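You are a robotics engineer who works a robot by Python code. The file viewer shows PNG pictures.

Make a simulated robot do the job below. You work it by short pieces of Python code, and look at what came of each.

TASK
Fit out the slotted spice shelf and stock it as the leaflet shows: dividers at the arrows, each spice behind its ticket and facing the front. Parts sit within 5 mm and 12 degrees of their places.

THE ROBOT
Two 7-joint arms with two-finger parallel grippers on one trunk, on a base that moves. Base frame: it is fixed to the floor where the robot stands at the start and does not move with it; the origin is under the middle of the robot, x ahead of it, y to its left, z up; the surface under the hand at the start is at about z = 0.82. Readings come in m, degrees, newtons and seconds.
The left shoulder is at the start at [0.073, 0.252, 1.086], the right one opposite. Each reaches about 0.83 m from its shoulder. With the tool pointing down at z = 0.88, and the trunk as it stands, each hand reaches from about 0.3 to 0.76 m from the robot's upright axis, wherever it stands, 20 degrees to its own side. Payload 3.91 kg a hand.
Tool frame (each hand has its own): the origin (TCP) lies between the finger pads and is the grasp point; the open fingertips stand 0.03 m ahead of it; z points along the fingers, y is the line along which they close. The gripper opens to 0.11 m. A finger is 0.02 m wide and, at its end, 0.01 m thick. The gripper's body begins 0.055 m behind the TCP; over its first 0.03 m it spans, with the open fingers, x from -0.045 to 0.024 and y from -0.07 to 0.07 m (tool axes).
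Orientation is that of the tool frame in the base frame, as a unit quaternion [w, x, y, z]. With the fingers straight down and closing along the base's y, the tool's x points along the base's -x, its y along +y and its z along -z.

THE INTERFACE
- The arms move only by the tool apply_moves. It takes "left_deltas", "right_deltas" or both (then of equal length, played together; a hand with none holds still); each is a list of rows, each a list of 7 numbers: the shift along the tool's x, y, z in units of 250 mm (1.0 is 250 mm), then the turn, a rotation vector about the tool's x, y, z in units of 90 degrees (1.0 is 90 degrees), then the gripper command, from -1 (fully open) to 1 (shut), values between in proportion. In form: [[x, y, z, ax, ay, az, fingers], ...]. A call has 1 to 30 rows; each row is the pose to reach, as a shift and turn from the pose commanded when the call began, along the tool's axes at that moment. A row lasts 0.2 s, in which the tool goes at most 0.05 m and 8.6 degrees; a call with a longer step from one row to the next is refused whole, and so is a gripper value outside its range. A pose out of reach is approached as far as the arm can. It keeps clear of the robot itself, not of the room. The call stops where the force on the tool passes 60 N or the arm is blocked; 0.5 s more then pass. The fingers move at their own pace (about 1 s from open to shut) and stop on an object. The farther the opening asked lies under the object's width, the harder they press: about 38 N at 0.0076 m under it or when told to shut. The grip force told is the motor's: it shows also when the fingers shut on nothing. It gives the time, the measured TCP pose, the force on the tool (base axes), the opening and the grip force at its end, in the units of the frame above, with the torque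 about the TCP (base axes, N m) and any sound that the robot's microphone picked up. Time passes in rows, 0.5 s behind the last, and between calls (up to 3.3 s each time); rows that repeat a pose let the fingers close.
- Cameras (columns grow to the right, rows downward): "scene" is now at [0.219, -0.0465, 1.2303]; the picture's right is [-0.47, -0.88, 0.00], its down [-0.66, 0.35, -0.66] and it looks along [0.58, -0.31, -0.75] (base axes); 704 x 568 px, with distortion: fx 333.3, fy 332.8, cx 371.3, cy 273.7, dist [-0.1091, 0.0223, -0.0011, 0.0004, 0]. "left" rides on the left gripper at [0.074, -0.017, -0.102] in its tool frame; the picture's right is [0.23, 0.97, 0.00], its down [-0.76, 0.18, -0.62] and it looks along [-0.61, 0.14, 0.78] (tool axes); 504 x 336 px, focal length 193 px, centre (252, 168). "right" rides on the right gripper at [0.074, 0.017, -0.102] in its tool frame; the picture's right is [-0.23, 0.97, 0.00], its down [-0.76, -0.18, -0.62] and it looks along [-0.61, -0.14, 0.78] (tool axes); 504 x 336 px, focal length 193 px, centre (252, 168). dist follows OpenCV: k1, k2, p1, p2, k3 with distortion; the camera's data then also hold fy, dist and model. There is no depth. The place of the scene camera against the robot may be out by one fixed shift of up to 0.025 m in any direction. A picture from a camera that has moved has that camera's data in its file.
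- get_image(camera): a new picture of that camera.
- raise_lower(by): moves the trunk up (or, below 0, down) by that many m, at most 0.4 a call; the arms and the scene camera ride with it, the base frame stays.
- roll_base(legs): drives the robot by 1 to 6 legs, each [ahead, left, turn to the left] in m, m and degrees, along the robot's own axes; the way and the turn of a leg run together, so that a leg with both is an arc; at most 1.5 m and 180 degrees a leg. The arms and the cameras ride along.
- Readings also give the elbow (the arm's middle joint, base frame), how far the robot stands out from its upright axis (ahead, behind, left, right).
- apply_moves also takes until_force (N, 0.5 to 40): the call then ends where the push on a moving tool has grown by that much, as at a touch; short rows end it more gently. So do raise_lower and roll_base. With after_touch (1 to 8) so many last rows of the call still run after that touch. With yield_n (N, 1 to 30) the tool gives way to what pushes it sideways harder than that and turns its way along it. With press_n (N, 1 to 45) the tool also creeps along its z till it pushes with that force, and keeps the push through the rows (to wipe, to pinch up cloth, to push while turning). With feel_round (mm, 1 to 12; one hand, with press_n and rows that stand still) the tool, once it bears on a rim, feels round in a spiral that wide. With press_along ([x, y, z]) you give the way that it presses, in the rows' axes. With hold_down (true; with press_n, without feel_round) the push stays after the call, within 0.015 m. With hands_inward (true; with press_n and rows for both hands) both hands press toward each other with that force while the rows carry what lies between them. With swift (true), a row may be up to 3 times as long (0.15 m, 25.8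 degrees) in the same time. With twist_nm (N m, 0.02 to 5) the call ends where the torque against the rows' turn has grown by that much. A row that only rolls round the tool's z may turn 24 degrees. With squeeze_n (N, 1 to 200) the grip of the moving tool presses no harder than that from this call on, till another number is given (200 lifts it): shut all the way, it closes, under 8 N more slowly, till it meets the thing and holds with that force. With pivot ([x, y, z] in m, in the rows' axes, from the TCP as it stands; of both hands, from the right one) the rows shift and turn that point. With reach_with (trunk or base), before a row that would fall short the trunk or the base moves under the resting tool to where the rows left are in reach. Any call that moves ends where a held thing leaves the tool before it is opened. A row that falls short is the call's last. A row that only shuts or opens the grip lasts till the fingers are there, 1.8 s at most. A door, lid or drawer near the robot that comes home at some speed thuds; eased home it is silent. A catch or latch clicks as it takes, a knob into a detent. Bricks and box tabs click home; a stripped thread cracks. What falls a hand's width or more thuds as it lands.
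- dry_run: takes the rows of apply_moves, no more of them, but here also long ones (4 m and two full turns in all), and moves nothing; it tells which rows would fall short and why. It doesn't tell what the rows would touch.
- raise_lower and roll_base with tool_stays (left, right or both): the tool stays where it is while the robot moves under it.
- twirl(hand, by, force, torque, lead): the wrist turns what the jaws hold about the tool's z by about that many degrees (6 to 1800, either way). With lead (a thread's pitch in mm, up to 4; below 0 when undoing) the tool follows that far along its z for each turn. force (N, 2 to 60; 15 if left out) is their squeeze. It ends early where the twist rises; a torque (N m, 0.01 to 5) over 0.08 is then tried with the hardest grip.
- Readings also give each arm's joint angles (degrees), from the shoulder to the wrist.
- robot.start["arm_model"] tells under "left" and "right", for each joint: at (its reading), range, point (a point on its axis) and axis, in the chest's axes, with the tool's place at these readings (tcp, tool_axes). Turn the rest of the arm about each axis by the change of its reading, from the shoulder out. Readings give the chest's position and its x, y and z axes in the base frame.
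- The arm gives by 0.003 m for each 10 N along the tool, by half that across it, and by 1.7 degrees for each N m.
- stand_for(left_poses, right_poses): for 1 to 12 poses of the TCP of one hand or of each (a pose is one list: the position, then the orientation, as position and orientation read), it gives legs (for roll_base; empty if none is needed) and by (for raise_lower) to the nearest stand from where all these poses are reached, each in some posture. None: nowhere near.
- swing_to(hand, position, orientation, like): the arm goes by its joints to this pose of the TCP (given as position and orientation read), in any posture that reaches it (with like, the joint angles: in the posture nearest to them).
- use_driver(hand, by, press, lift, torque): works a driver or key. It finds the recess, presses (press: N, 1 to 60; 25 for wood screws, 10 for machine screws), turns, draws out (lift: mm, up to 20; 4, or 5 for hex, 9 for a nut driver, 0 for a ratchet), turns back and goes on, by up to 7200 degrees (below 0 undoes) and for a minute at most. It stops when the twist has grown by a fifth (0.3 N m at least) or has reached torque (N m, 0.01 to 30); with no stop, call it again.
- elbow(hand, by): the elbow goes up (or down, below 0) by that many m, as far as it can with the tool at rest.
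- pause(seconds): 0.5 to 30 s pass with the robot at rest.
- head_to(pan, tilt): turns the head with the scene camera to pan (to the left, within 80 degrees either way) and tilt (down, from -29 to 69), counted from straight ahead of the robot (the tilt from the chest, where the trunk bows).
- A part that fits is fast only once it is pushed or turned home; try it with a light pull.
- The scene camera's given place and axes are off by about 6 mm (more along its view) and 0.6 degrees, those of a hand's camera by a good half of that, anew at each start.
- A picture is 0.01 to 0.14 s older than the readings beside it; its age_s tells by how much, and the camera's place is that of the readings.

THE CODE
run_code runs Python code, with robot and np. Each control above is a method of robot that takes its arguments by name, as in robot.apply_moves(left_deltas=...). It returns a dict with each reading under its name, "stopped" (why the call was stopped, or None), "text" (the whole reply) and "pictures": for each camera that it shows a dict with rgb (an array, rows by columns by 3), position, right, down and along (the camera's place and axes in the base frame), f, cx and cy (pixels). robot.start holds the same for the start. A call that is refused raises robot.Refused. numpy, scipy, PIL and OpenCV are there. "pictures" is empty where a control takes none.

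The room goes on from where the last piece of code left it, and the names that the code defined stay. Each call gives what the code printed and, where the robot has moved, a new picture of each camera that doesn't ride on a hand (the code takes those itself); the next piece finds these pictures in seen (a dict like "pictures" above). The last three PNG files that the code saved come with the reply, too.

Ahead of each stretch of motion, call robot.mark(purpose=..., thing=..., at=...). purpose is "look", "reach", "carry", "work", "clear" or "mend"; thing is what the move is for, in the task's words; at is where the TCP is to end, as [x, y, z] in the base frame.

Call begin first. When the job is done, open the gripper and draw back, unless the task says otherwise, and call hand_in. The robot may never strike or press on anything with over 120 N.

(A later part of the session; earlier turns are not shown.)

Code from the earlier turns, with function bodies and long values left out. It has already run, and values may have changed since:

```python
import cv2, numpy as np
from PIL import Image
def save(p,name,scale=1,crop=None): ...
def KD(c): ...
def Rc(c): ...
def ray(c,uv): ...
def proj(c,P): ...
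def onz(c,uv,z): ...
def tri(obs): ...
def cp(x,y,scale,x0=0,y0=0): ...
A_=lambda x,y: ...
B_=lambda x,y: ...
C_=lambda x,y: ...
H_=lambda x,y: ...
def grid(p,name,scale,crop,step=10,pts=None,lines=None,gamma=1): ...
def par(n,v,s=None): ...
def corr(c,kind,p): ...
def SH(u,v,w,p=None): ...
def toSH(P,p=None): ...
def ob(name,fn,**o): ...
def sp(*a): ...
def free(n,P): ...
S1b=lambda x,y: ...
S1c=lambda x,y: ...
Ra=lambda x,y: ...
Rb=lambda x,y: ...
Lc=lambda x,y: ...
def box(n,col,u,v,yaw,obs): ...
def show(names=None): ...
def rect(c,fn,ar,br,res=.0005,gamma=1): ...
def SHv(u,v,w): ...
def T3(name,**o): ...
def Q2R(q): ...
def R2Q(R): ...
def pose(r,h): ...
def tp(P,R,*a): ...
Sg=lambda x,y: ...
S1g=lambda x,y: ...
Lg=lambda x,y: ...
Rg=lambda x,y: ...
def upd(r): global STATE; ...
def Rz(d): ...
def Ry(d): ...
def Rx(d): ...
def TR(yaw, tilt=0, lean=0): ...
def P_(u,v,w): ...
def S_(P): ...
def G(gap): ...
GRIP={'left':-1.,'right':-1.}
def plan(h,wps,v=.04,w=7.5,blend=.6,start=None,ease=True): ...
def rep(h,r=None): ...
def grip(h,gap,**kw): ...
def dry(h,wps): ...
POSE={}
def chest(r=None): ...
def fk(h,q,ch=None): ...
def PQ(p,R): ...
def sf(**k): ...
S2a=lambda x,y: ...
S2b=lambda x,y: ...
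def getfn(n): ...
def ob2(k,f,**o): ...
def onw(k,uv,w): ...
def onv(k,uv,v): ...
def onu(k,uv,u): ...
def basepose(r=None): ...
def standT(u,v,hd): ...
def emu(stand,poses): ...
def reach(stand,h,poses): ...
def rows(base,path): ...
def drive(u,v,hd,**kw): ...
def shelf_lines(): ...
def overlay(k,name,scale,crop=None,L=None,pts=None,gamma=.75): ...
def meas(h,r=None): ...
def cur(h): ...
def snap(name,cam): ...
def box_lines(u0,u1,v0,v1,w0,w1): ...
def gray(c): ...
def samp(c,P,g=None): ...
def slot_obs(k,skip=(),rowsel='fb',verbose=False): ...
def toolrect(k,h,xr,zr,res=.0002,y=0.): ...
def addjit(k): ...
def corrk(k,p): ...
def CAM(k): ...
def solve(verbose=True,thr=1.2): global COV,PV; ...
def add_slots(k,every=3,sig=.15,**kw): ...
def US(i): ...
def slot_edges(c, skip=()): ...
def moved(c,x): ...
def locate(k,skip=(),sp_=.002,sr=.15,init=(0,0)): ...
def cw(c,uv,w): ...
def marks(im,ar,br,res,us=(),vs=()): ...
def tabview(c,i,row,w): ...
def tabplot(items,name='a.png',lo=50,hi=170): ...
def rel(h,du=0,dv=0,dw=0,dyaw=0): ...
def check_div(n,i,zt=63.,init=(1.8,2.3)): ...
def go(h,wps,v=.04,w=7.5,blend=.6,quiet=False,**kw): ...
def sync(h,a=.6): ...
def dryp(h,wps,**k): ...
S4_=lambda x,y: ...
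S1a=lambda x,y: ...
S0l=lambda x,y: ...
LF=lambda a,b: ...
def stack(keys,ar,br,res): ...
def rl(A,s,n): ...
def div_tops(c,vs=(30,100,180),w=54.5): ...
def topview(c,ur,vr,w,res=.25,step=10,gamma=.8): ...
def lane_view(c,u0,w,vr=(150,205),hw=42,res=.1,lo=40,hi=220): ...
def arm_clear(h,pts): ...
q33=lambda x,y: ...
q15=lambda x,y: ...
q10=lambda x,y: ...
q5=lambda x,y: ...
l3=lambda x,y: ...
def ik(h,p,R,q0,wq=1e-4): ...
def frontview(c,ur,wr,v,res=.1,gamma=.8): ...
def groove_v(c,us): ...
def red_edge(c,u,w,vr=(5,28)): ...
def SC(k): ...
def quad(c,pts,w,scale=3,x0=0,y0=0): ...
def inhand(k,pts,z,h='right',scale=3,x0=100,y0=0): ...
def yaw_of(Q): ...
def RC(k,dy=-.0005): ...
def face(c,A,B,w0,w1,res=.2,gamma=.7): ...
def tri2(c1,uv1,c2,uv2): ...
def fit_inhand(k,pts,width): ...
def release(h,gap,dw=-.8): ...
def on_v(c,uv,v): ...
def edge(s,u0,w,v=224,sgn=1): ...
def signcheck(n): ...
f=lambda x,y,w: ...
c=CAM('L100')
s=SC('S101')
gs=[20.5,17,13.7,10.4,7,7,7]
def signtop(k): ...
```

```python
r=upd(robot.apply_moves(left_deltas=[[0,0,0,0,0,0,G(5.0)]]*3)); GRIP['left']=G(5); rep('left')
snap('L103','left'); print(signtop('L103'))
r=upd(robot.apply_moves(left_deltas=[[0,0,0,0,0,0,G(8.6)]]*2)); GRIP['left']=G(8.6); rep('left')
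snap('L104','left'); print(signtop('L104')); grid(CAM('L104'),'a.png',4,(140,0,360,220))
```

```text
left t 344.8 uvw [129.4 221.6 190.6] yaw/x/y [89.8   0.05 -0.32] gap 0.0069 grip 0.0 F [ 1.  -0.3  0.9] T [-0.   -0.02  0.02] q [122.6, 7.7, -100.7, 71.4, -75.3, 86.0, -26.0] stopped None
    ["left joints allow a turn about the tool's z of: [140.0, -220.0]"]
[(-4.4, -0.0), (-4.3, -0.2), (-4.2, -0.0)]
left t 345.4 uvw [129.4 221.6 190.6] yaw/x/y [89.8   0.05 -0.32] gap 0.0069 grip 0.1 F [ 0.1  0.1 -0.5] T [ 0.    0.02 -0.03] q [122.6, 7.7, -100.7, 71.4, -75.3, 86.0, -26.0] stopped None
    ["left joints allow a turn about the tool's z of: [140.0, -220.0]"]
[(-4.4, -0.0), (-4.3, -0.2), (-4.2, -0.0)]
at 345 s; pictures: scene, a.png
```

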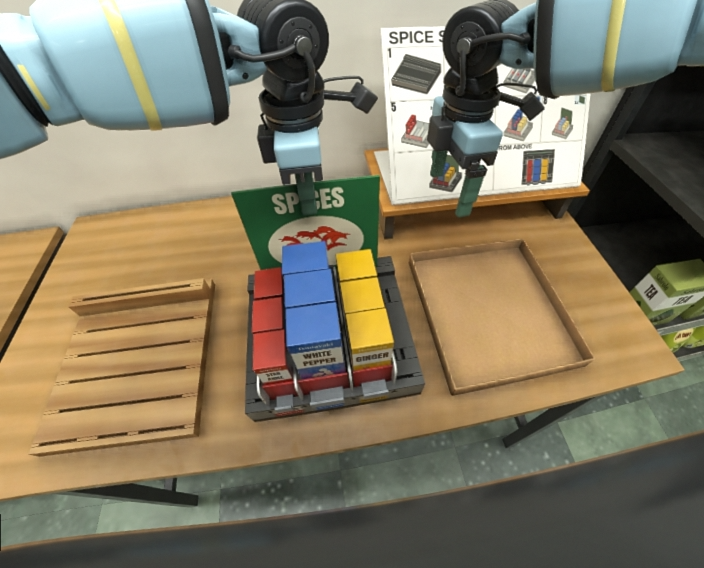

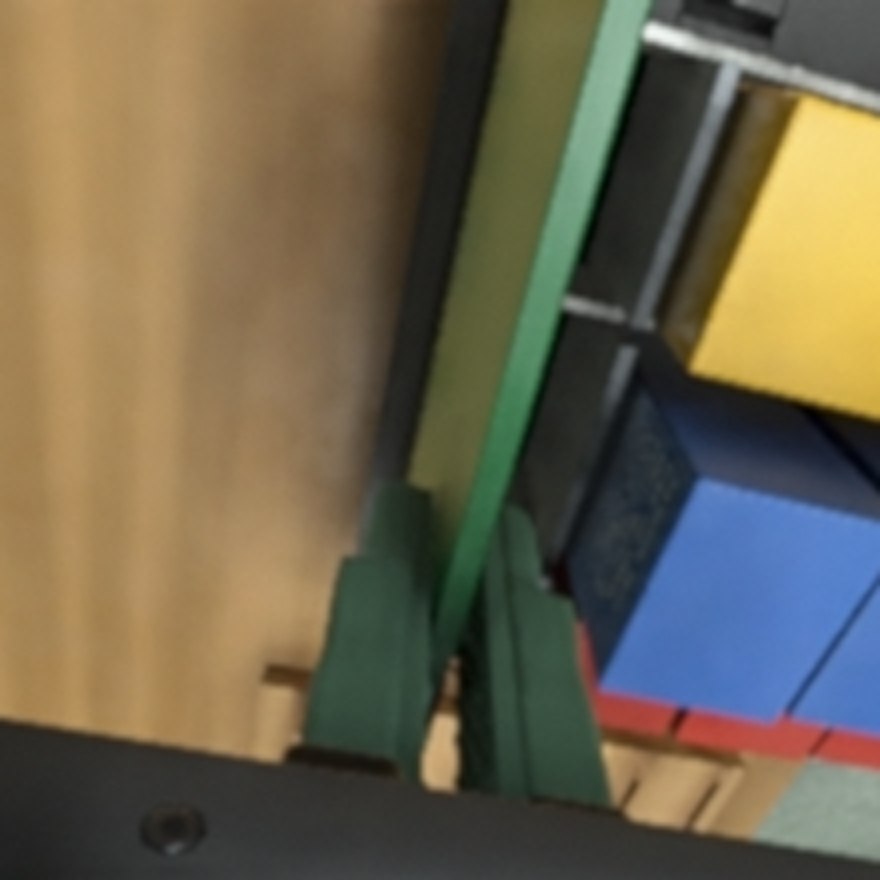

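```python
GRIP['left']=G(7)
go('left',[(*rel('left',0,-3,0),None,.0008)])
snap('L105','left'); print(signtop('L105')); grid(CAM('L105'),'a.png',4,(140,0,360,220))
def railback(k):
    c=CAM(k); g=c['rgb'].astype(np.float32); out=[]
    for u in (110,150,190):
        vv=np.arange(215,250,.1); U,V=np.meshgrid((u+np.arange(-8,8.1,1))/1000,vv/1000); P=SHv(U.ravel(),V.ravel(),.011).reshape(*U.shape,3)
        pr=samp(c,P,g[...,0]).mean(1); d=np.gradient(cv2.GaussianBlur(pr[:,None].astype(np.float32),(1,0),sigmaX=0,sigmaY=4)[:,0])
        out.append((round(float(vv[60:170][np.argmin(d[60:170])]),1),round(float(vv[200:300][np.argmax(d[200:300])]),1)))
    return out
for k in ('L98','L99','L100','L102','L104','L105'): print(k,S_(POSE[k]['left'][0]),railback(k))
```

```text
left t 346.8 uvw [129.5 218.6 189.6] yaw/x/y [89.8   0.05 -0.32] gap 0.0069 grip 0.1 F [-0.9 -0.1 -0.3] T [-0.02 -0.05  0.01] q [122.6, 8.1, -100.7, 72.4, -75.4, 85.8, -25.3] stopped None
    ["left joints allow a turn about the tool's z of: [140.0, -220.0]"]
   fk [129.4 219.6 190.4] cmd [127.5 217.5 190.5]
[(-0.9, 3.4), (-0.9, 3.4), (-0.7, 3.4)]
L98 [131.9 223.9 226. ] [(226.8, 240.6), (226.8, 240.4), (226.9, 240.2)]
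L99 [129.5 222.3 218.6] [(224.5, 239.3), (224.5, 239.5), (224.8, 239.4)]
L100 [128.4 222.  191.1] [(225.0, 240.0), (224.9, 240.2), (224.9, 240.2)]
L102 [129.7 222.  191. ] [(225.2, 240.3), (225.2, 240.3), (225.1, 240.3)]
L104 [129.7 222.  191. ] [(225.2, 240.1), (225.1, 240.3), (225.0, 240.0)]
L105 [129.5 219.1 190. ] [(224.3, 239.6), (224.4, 239.6), (224.1, 239.4)]
at 347 s; pictures: scene, a.png
```

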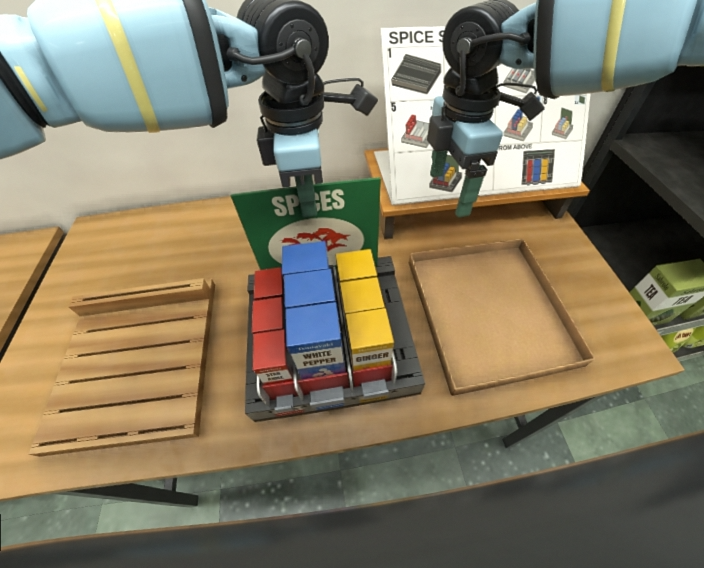

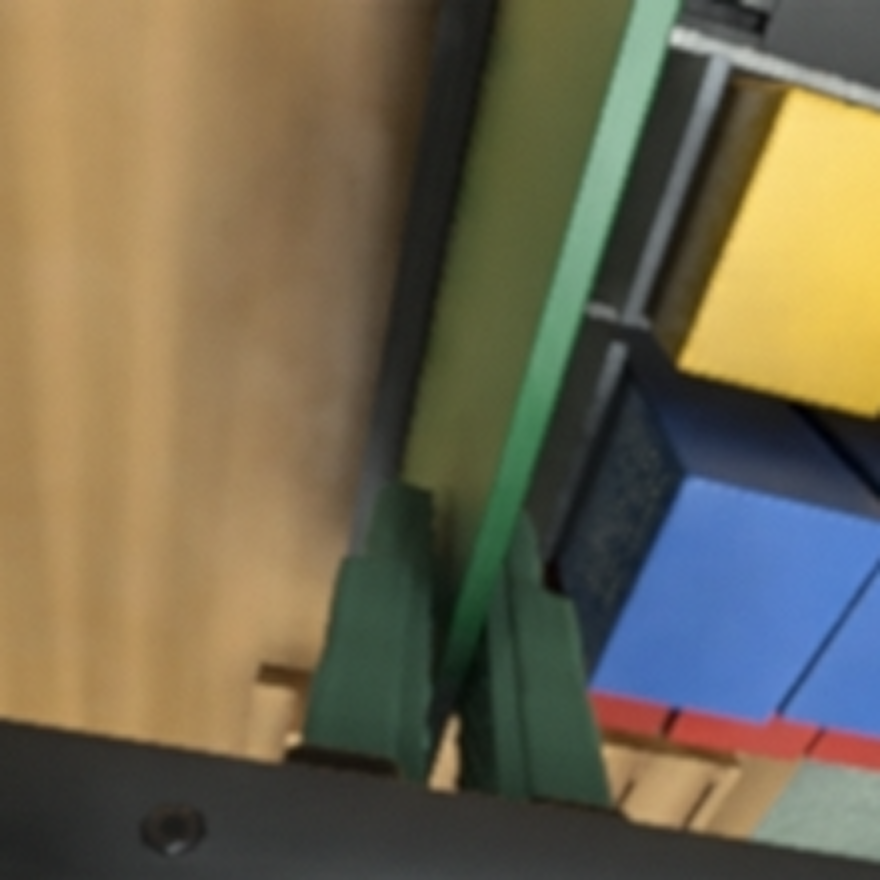

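```python
grip('left',1.5,squeeze_n=20)
go('left',[(*rel('left',0,-.3,2.5),None,.0015)])
snap('L106','left'); print(railback('L106'))
r=go('left',[(*rel('left',0,0,-6),None,.0012)],until_force=3.5)
snap('L107','left'); print(railback('L107'),signtop('L107'))
```

```text
left t 347.3 uvw [129.6 219.1 189.6] yaw/x/y [89.87 -0.29 -0.21] gap 0.0034 grip 21.4 F [0.2 1.1 1. ] T [ 0.19  0.01 -0.01] q [122.7, 8.2, -100.8, 72.6, -75.6, 85.6, -25.1] stopped None
    ["left joints allow a turn about the tool's z of: [140.0, -220.0]"]
left t 348.3 uvw [129.2 218.  192. ] yaw/x/y [89.96 -0.55 -0.17] gap 0.0034 grip 21.9 F [ 0.   2.1 -2.2] T [ 0.34 -0.02 -0.01] q [122.9, 8.3, -100.7, 73.1, -75.6, 85.6, -24.9] stopped None
    ["left joints allow a turn about the tool's z of: [140.0, -220.0]"]
   fk [129.5 218.8 192.1] cmd [127.5 217.2 193. ]
[(225.9, 241.5), (226.1, 241.6), (226.1, 241.5)]
ended short by [1.7 2.1 3.4]
left t 350.1 uvw [129.3 219.2 190.8] yaw/x/y [90.12 -0.55 -0.17] gap 0.0034 grip 21.5 F [ 0.6  0.5 -0.4] T [ 0.08 -0.02  0.  ] q [122.7, 8.3, -100.8, 73.0, -75.8, 85.4, -24.9] stopped stopped in row 7 (left hand): the force on the tool changed by as much as was asked; the commanded pose now lies on the row's line, as far along as the tool got
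    ["left joints allow a turn about the tool's z of: [140.0, -220.0]", "stopped in row 7 (left hand): the force on the tool changed by as much as was asked; the commanded pose now lies on the row's line, as far along as the tool got"]
   fk [129.2 219.4 190. ] cmd [127.5 217.2 190.4]
[(225.1, 240.2), (225.0, 240.1), (224.8, 240.3)] [(-2.3, 2.0), (-2.3, 1.8), (-2.2, 1.7)]
at 350 s; pictures: scene
```

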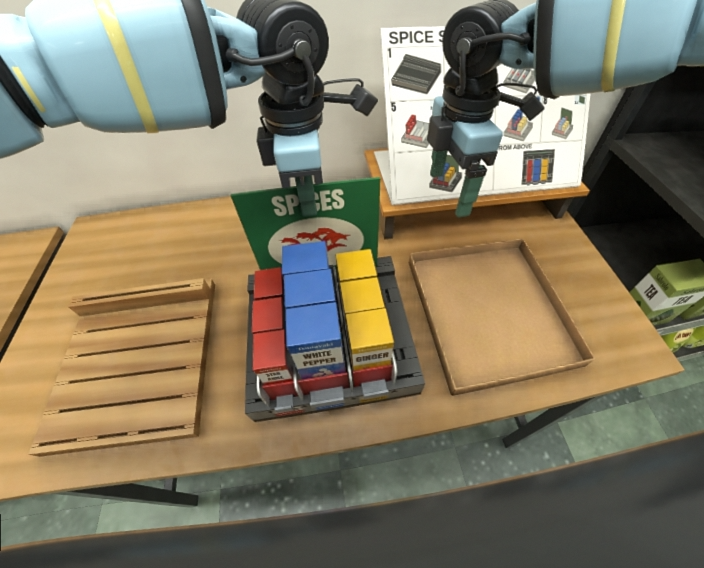

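```python
robot.mark(purpose='clear',thing='green SPICES sign',at=list(P_(-40,170,275)))
r=upd(robot.apply_moves(left_deltas=[[0,0,0,0,0,0,G(8)]]*3+[[0,0,0,0,0,0,G(34)]]*3)); GRIP['left']=G(34); rep('left')
snap('L108','left'); print(signtop('L108'),railback('L108')); grid(CAM('L108'),'a.png',4,(140,0,360,220))
```

```text
left t 351.9 uvw [129.3 219.4 190.8] yaw/x/y [89.96  0.05 -0.32] gap 0.0339 grip 0.1 F [ 0.8  0.4 -0.6] T [0.01 0.   0.  ] q [122.6, 8.1, -100.7, 72.4, -75.5, 85.8, -25.3] stopped None
    ["left joints allow a turn about the tool's z of: [140.0, -220.0]"]
[(-0.0, 4.4), (-0.1, 4.2), (0.2, 4.1)] [(224.4, 239.7), (224.4, 240.0), (224.2, 239.5)]
at 352 s; pictures: scene, a.png
```

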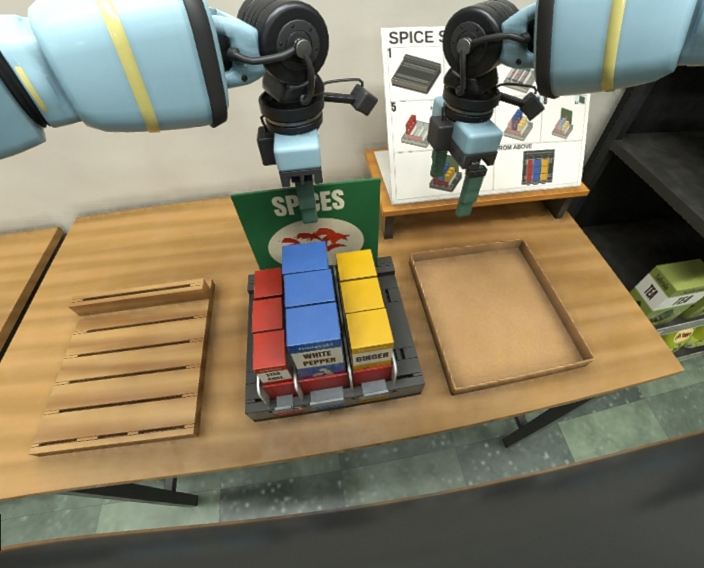

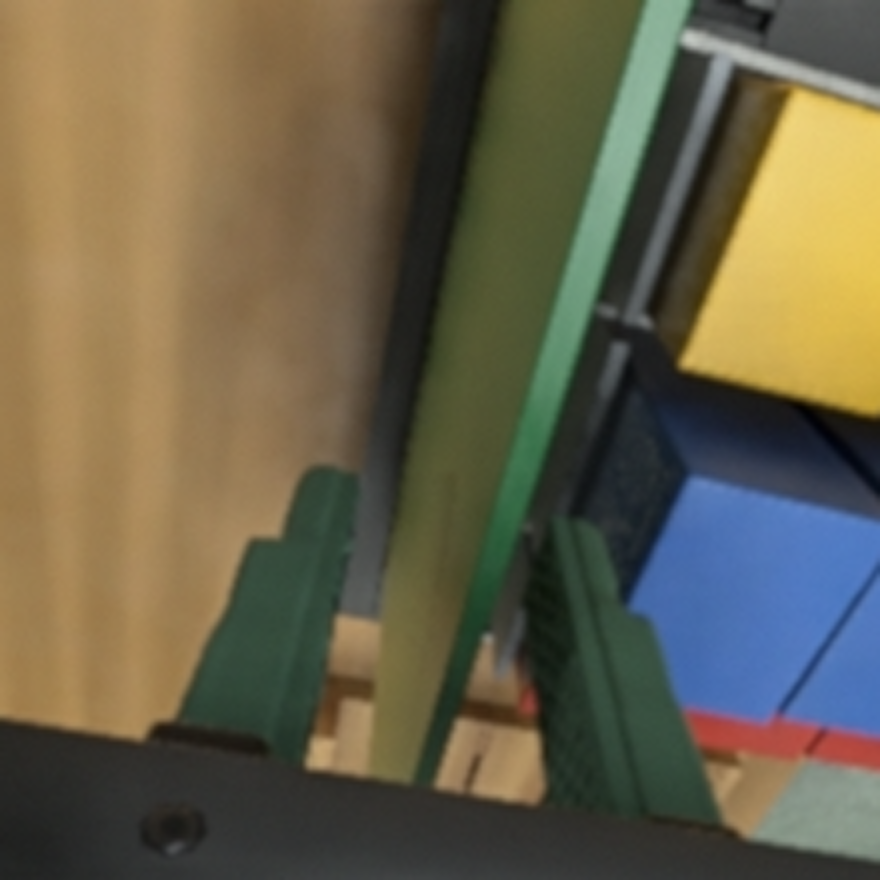

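```python
p0=S_(cur('left')[0])
wps=[(P_(p0[0],p0[1],252),TR(90),44,.025),(P_(80,205,280),TR(90),70,.04),(P_(-80,165,275),TR(90),90,.045)]
r=dryp('left',wps); print(r['text'][:200])
robot.mark(purpose='clear',thing='green SPICES sign',at=list(P_(-80,165,275)))
if 'every row' in r['text']: go('left',wps)
snap('S109','scene'); snap('L109','left'); snap('R109','right'); rep('right')
grid(CAM('S109'),'a.png',4,(200,150,460,440))
grid(CAM('S109'),'b.png',6,(380,20,600,210))
```

```text
9 rows: every row is in reach
every row is in reach
left t 354.6 uvw [-77.3 165.8 274.5] yaw/x/y [90.28  0.    0.  ] gap 0.0905 grip 0.0 F [ 0.1 -0.3  0.2] T [-0.03 -0.03  0.01] q [132.8, 43.2, -97.0, 101.0, -72.1, 95.5, -29.9] stopped None
    ["left joints allow a turn about the tool's z of: [140.0, -220.0]"]
   fk [-77.5 164.6 273.5] cmd [-80. 165. 275.]
right t 354.6 uvw [346.5 238.7 176. ] yaw/x/y [94.96 -0.05 -0.25] gap 0.0899 grip 0.1 F [ 0.1 -0.3 -0.5] T [-0.   -0.02  0.01] q [135.3, 28.0, -124.8, 81.3, -63.3, 73.0, 125.1] stopped None
    ["left joints allow a turn about the tool's z of: [140.0, -220.0]"]
at 355 s; pictures: scene, a.png, b.png
```

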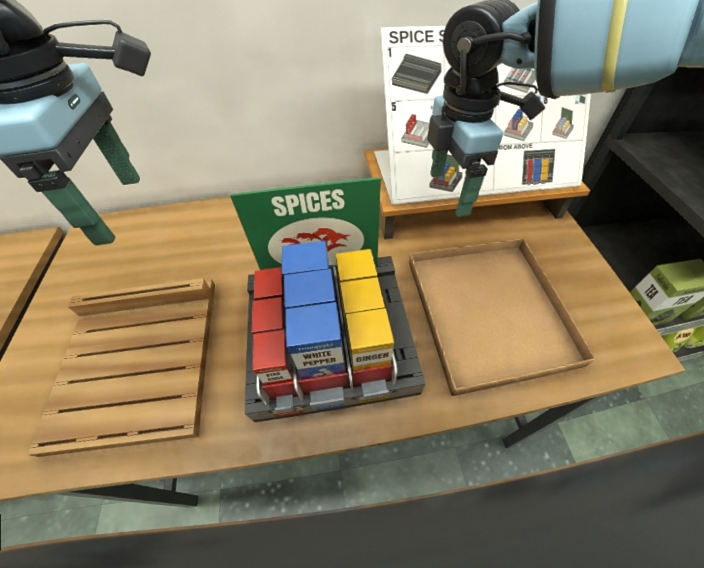

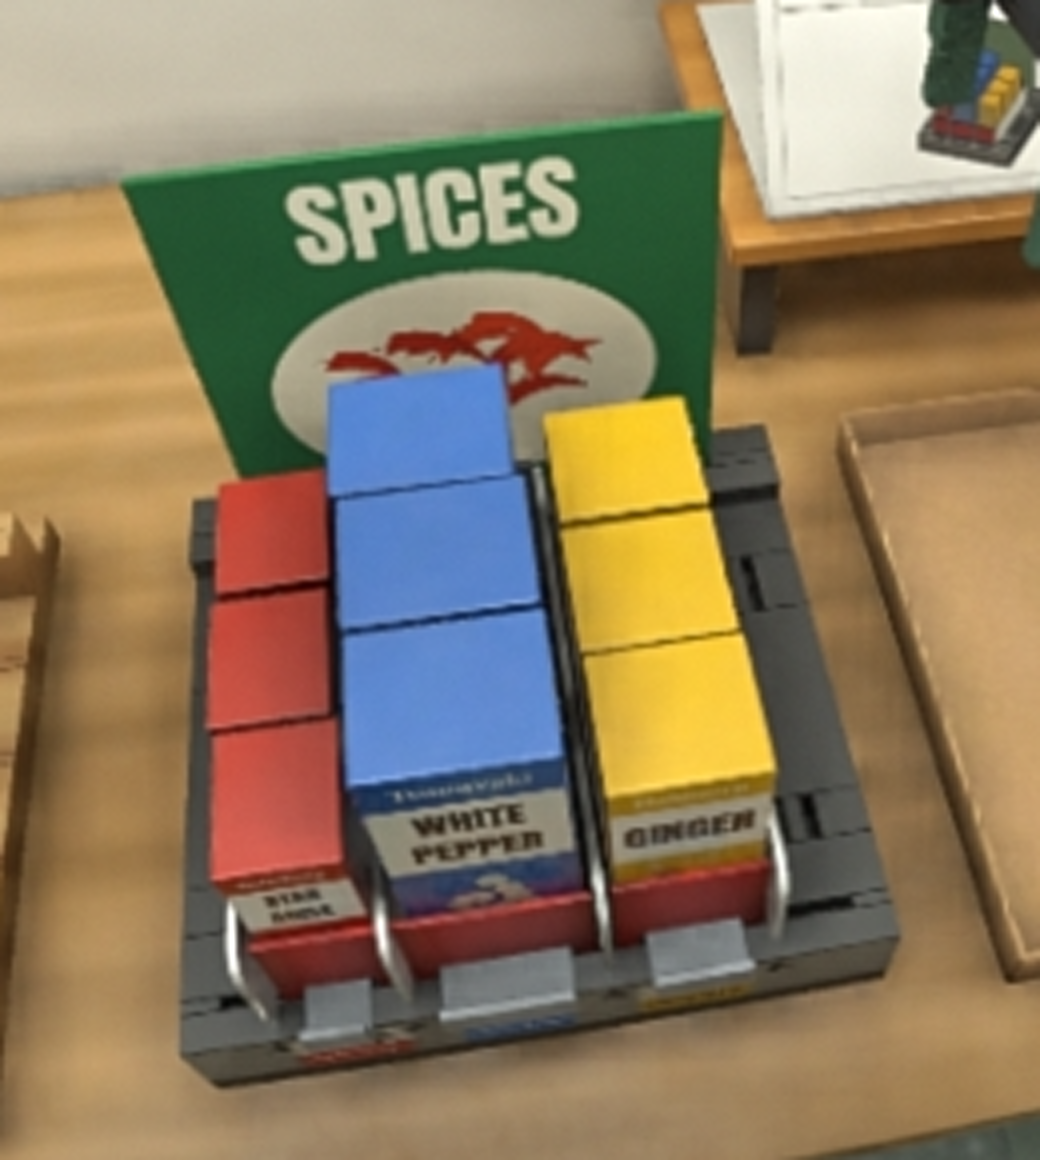

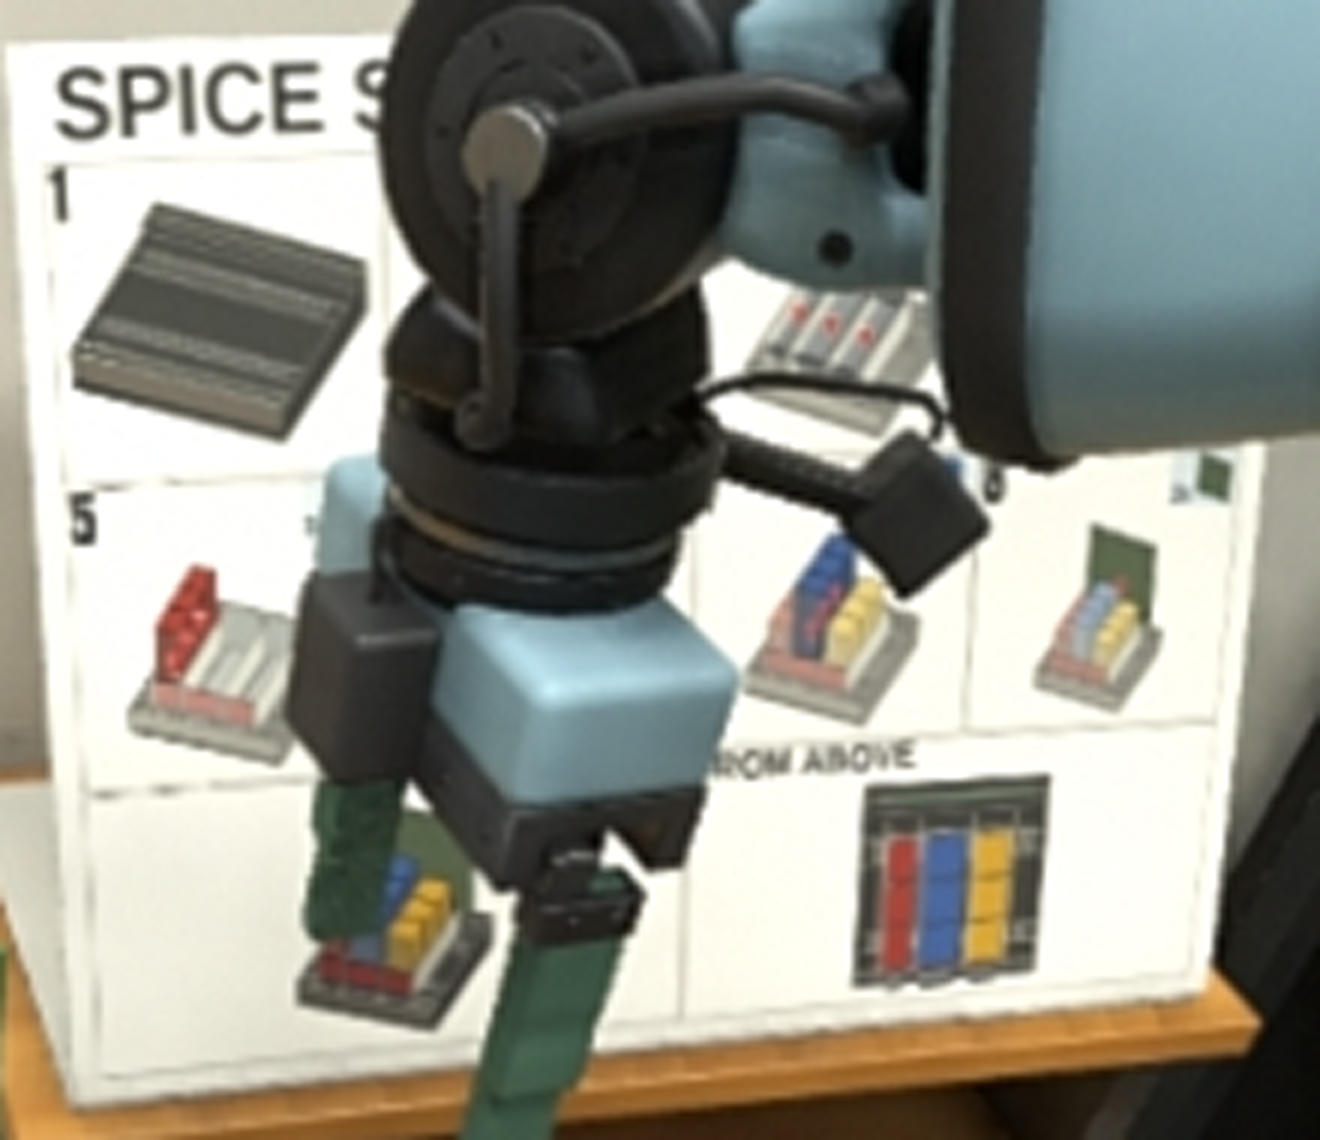

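```python
s=SC('S109')
Image.fromarray(np.hstack([topview(s,(25,90),(0,195),96,.2),topview(s,(80,160),(0,195),142.8,.2),topview(s,(150,220),(0,195),112.5,.2)])).save('a.png')
Image.fromarray(topview(s,(20,230),(-20,40),46,.17)).save('b.png')
for v in (216,220,224): print(v,on_v(s,cp(124,183,4,200,150),v),on_v(s,cp(722,114,4,200,150),v))
Image.fromarray(np.hstack([frontview(SC('S100'),(15,60),(170,220),220,res=.1),frontview(s,(15,60),(170,220),220,res=.1),frontview(SC('S101'),(15,60),(170,220),220,res=.1)])).save('c.png')
```

```text
216 [ 32.1 216.  204.4] [230.1 216.  204.9]
220 [ 30.8 220.  201.5] [230.9 220.  202. ]
224 [ 29.5 224.  198.5] [231.8 224.  199. ]
at 355 s; pictures: a.png, b.png, c.png
```

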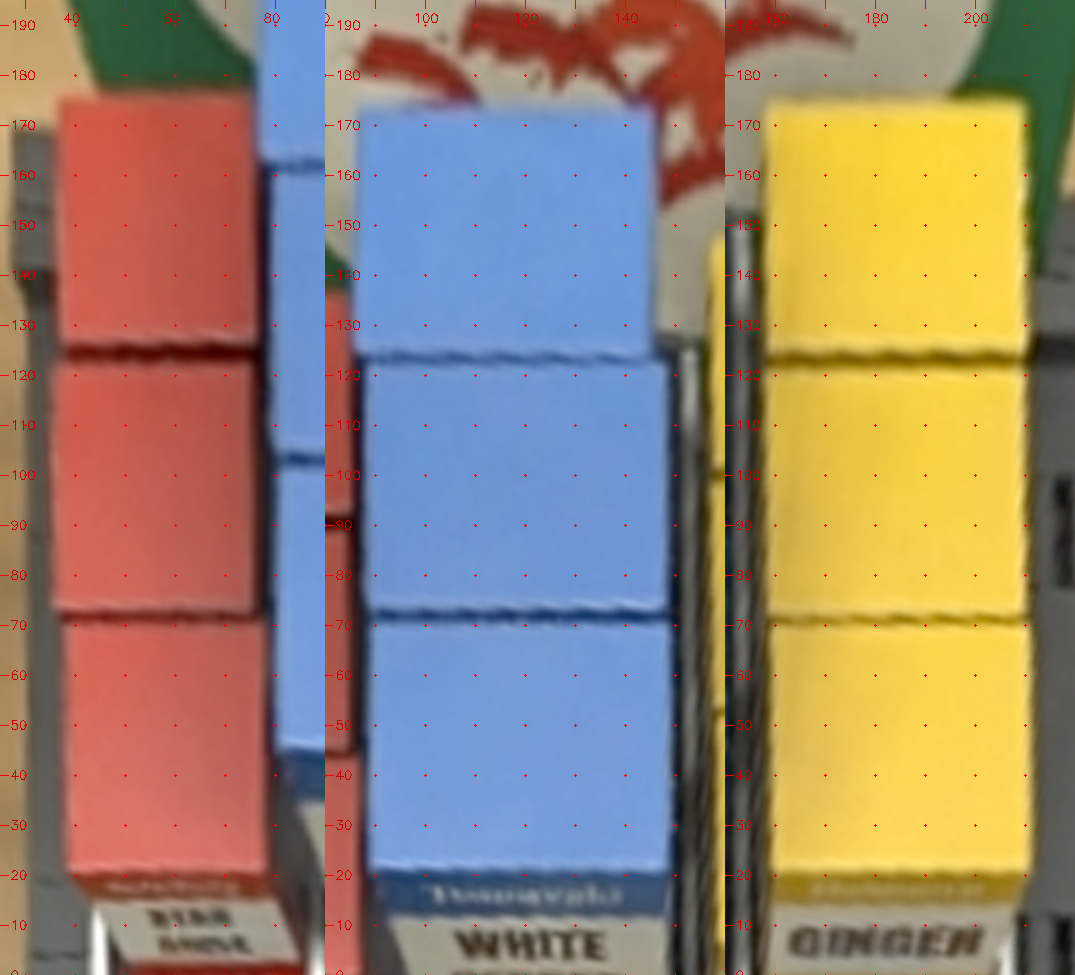

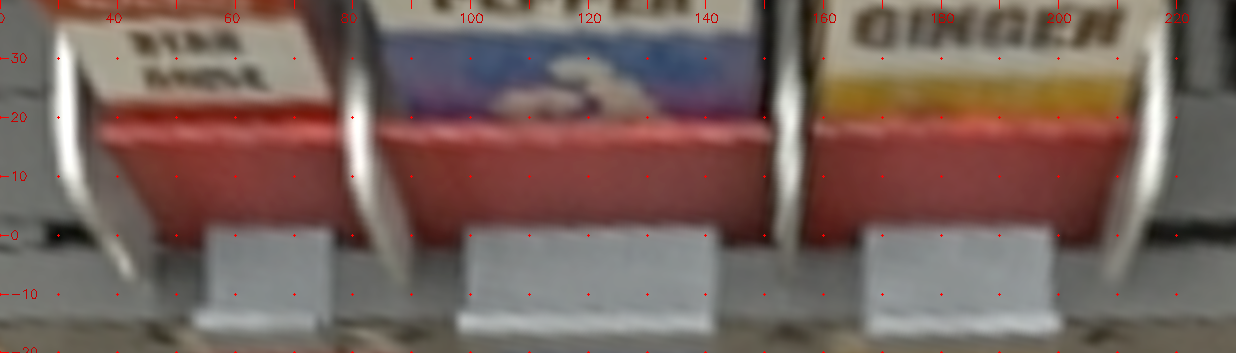

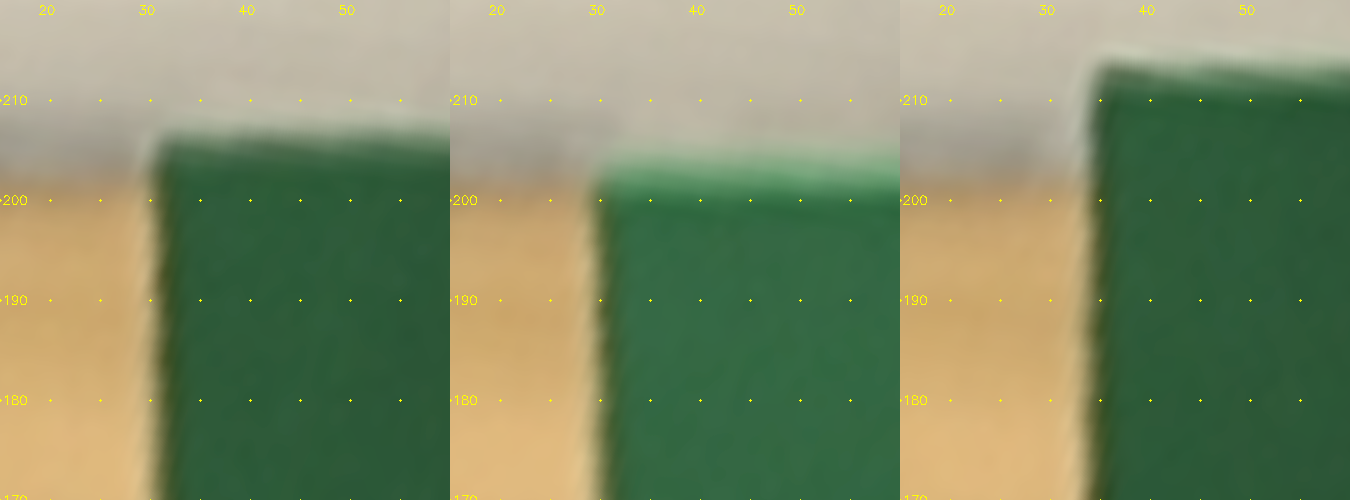

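Request:
hand_in()

```text
Handed in.
```

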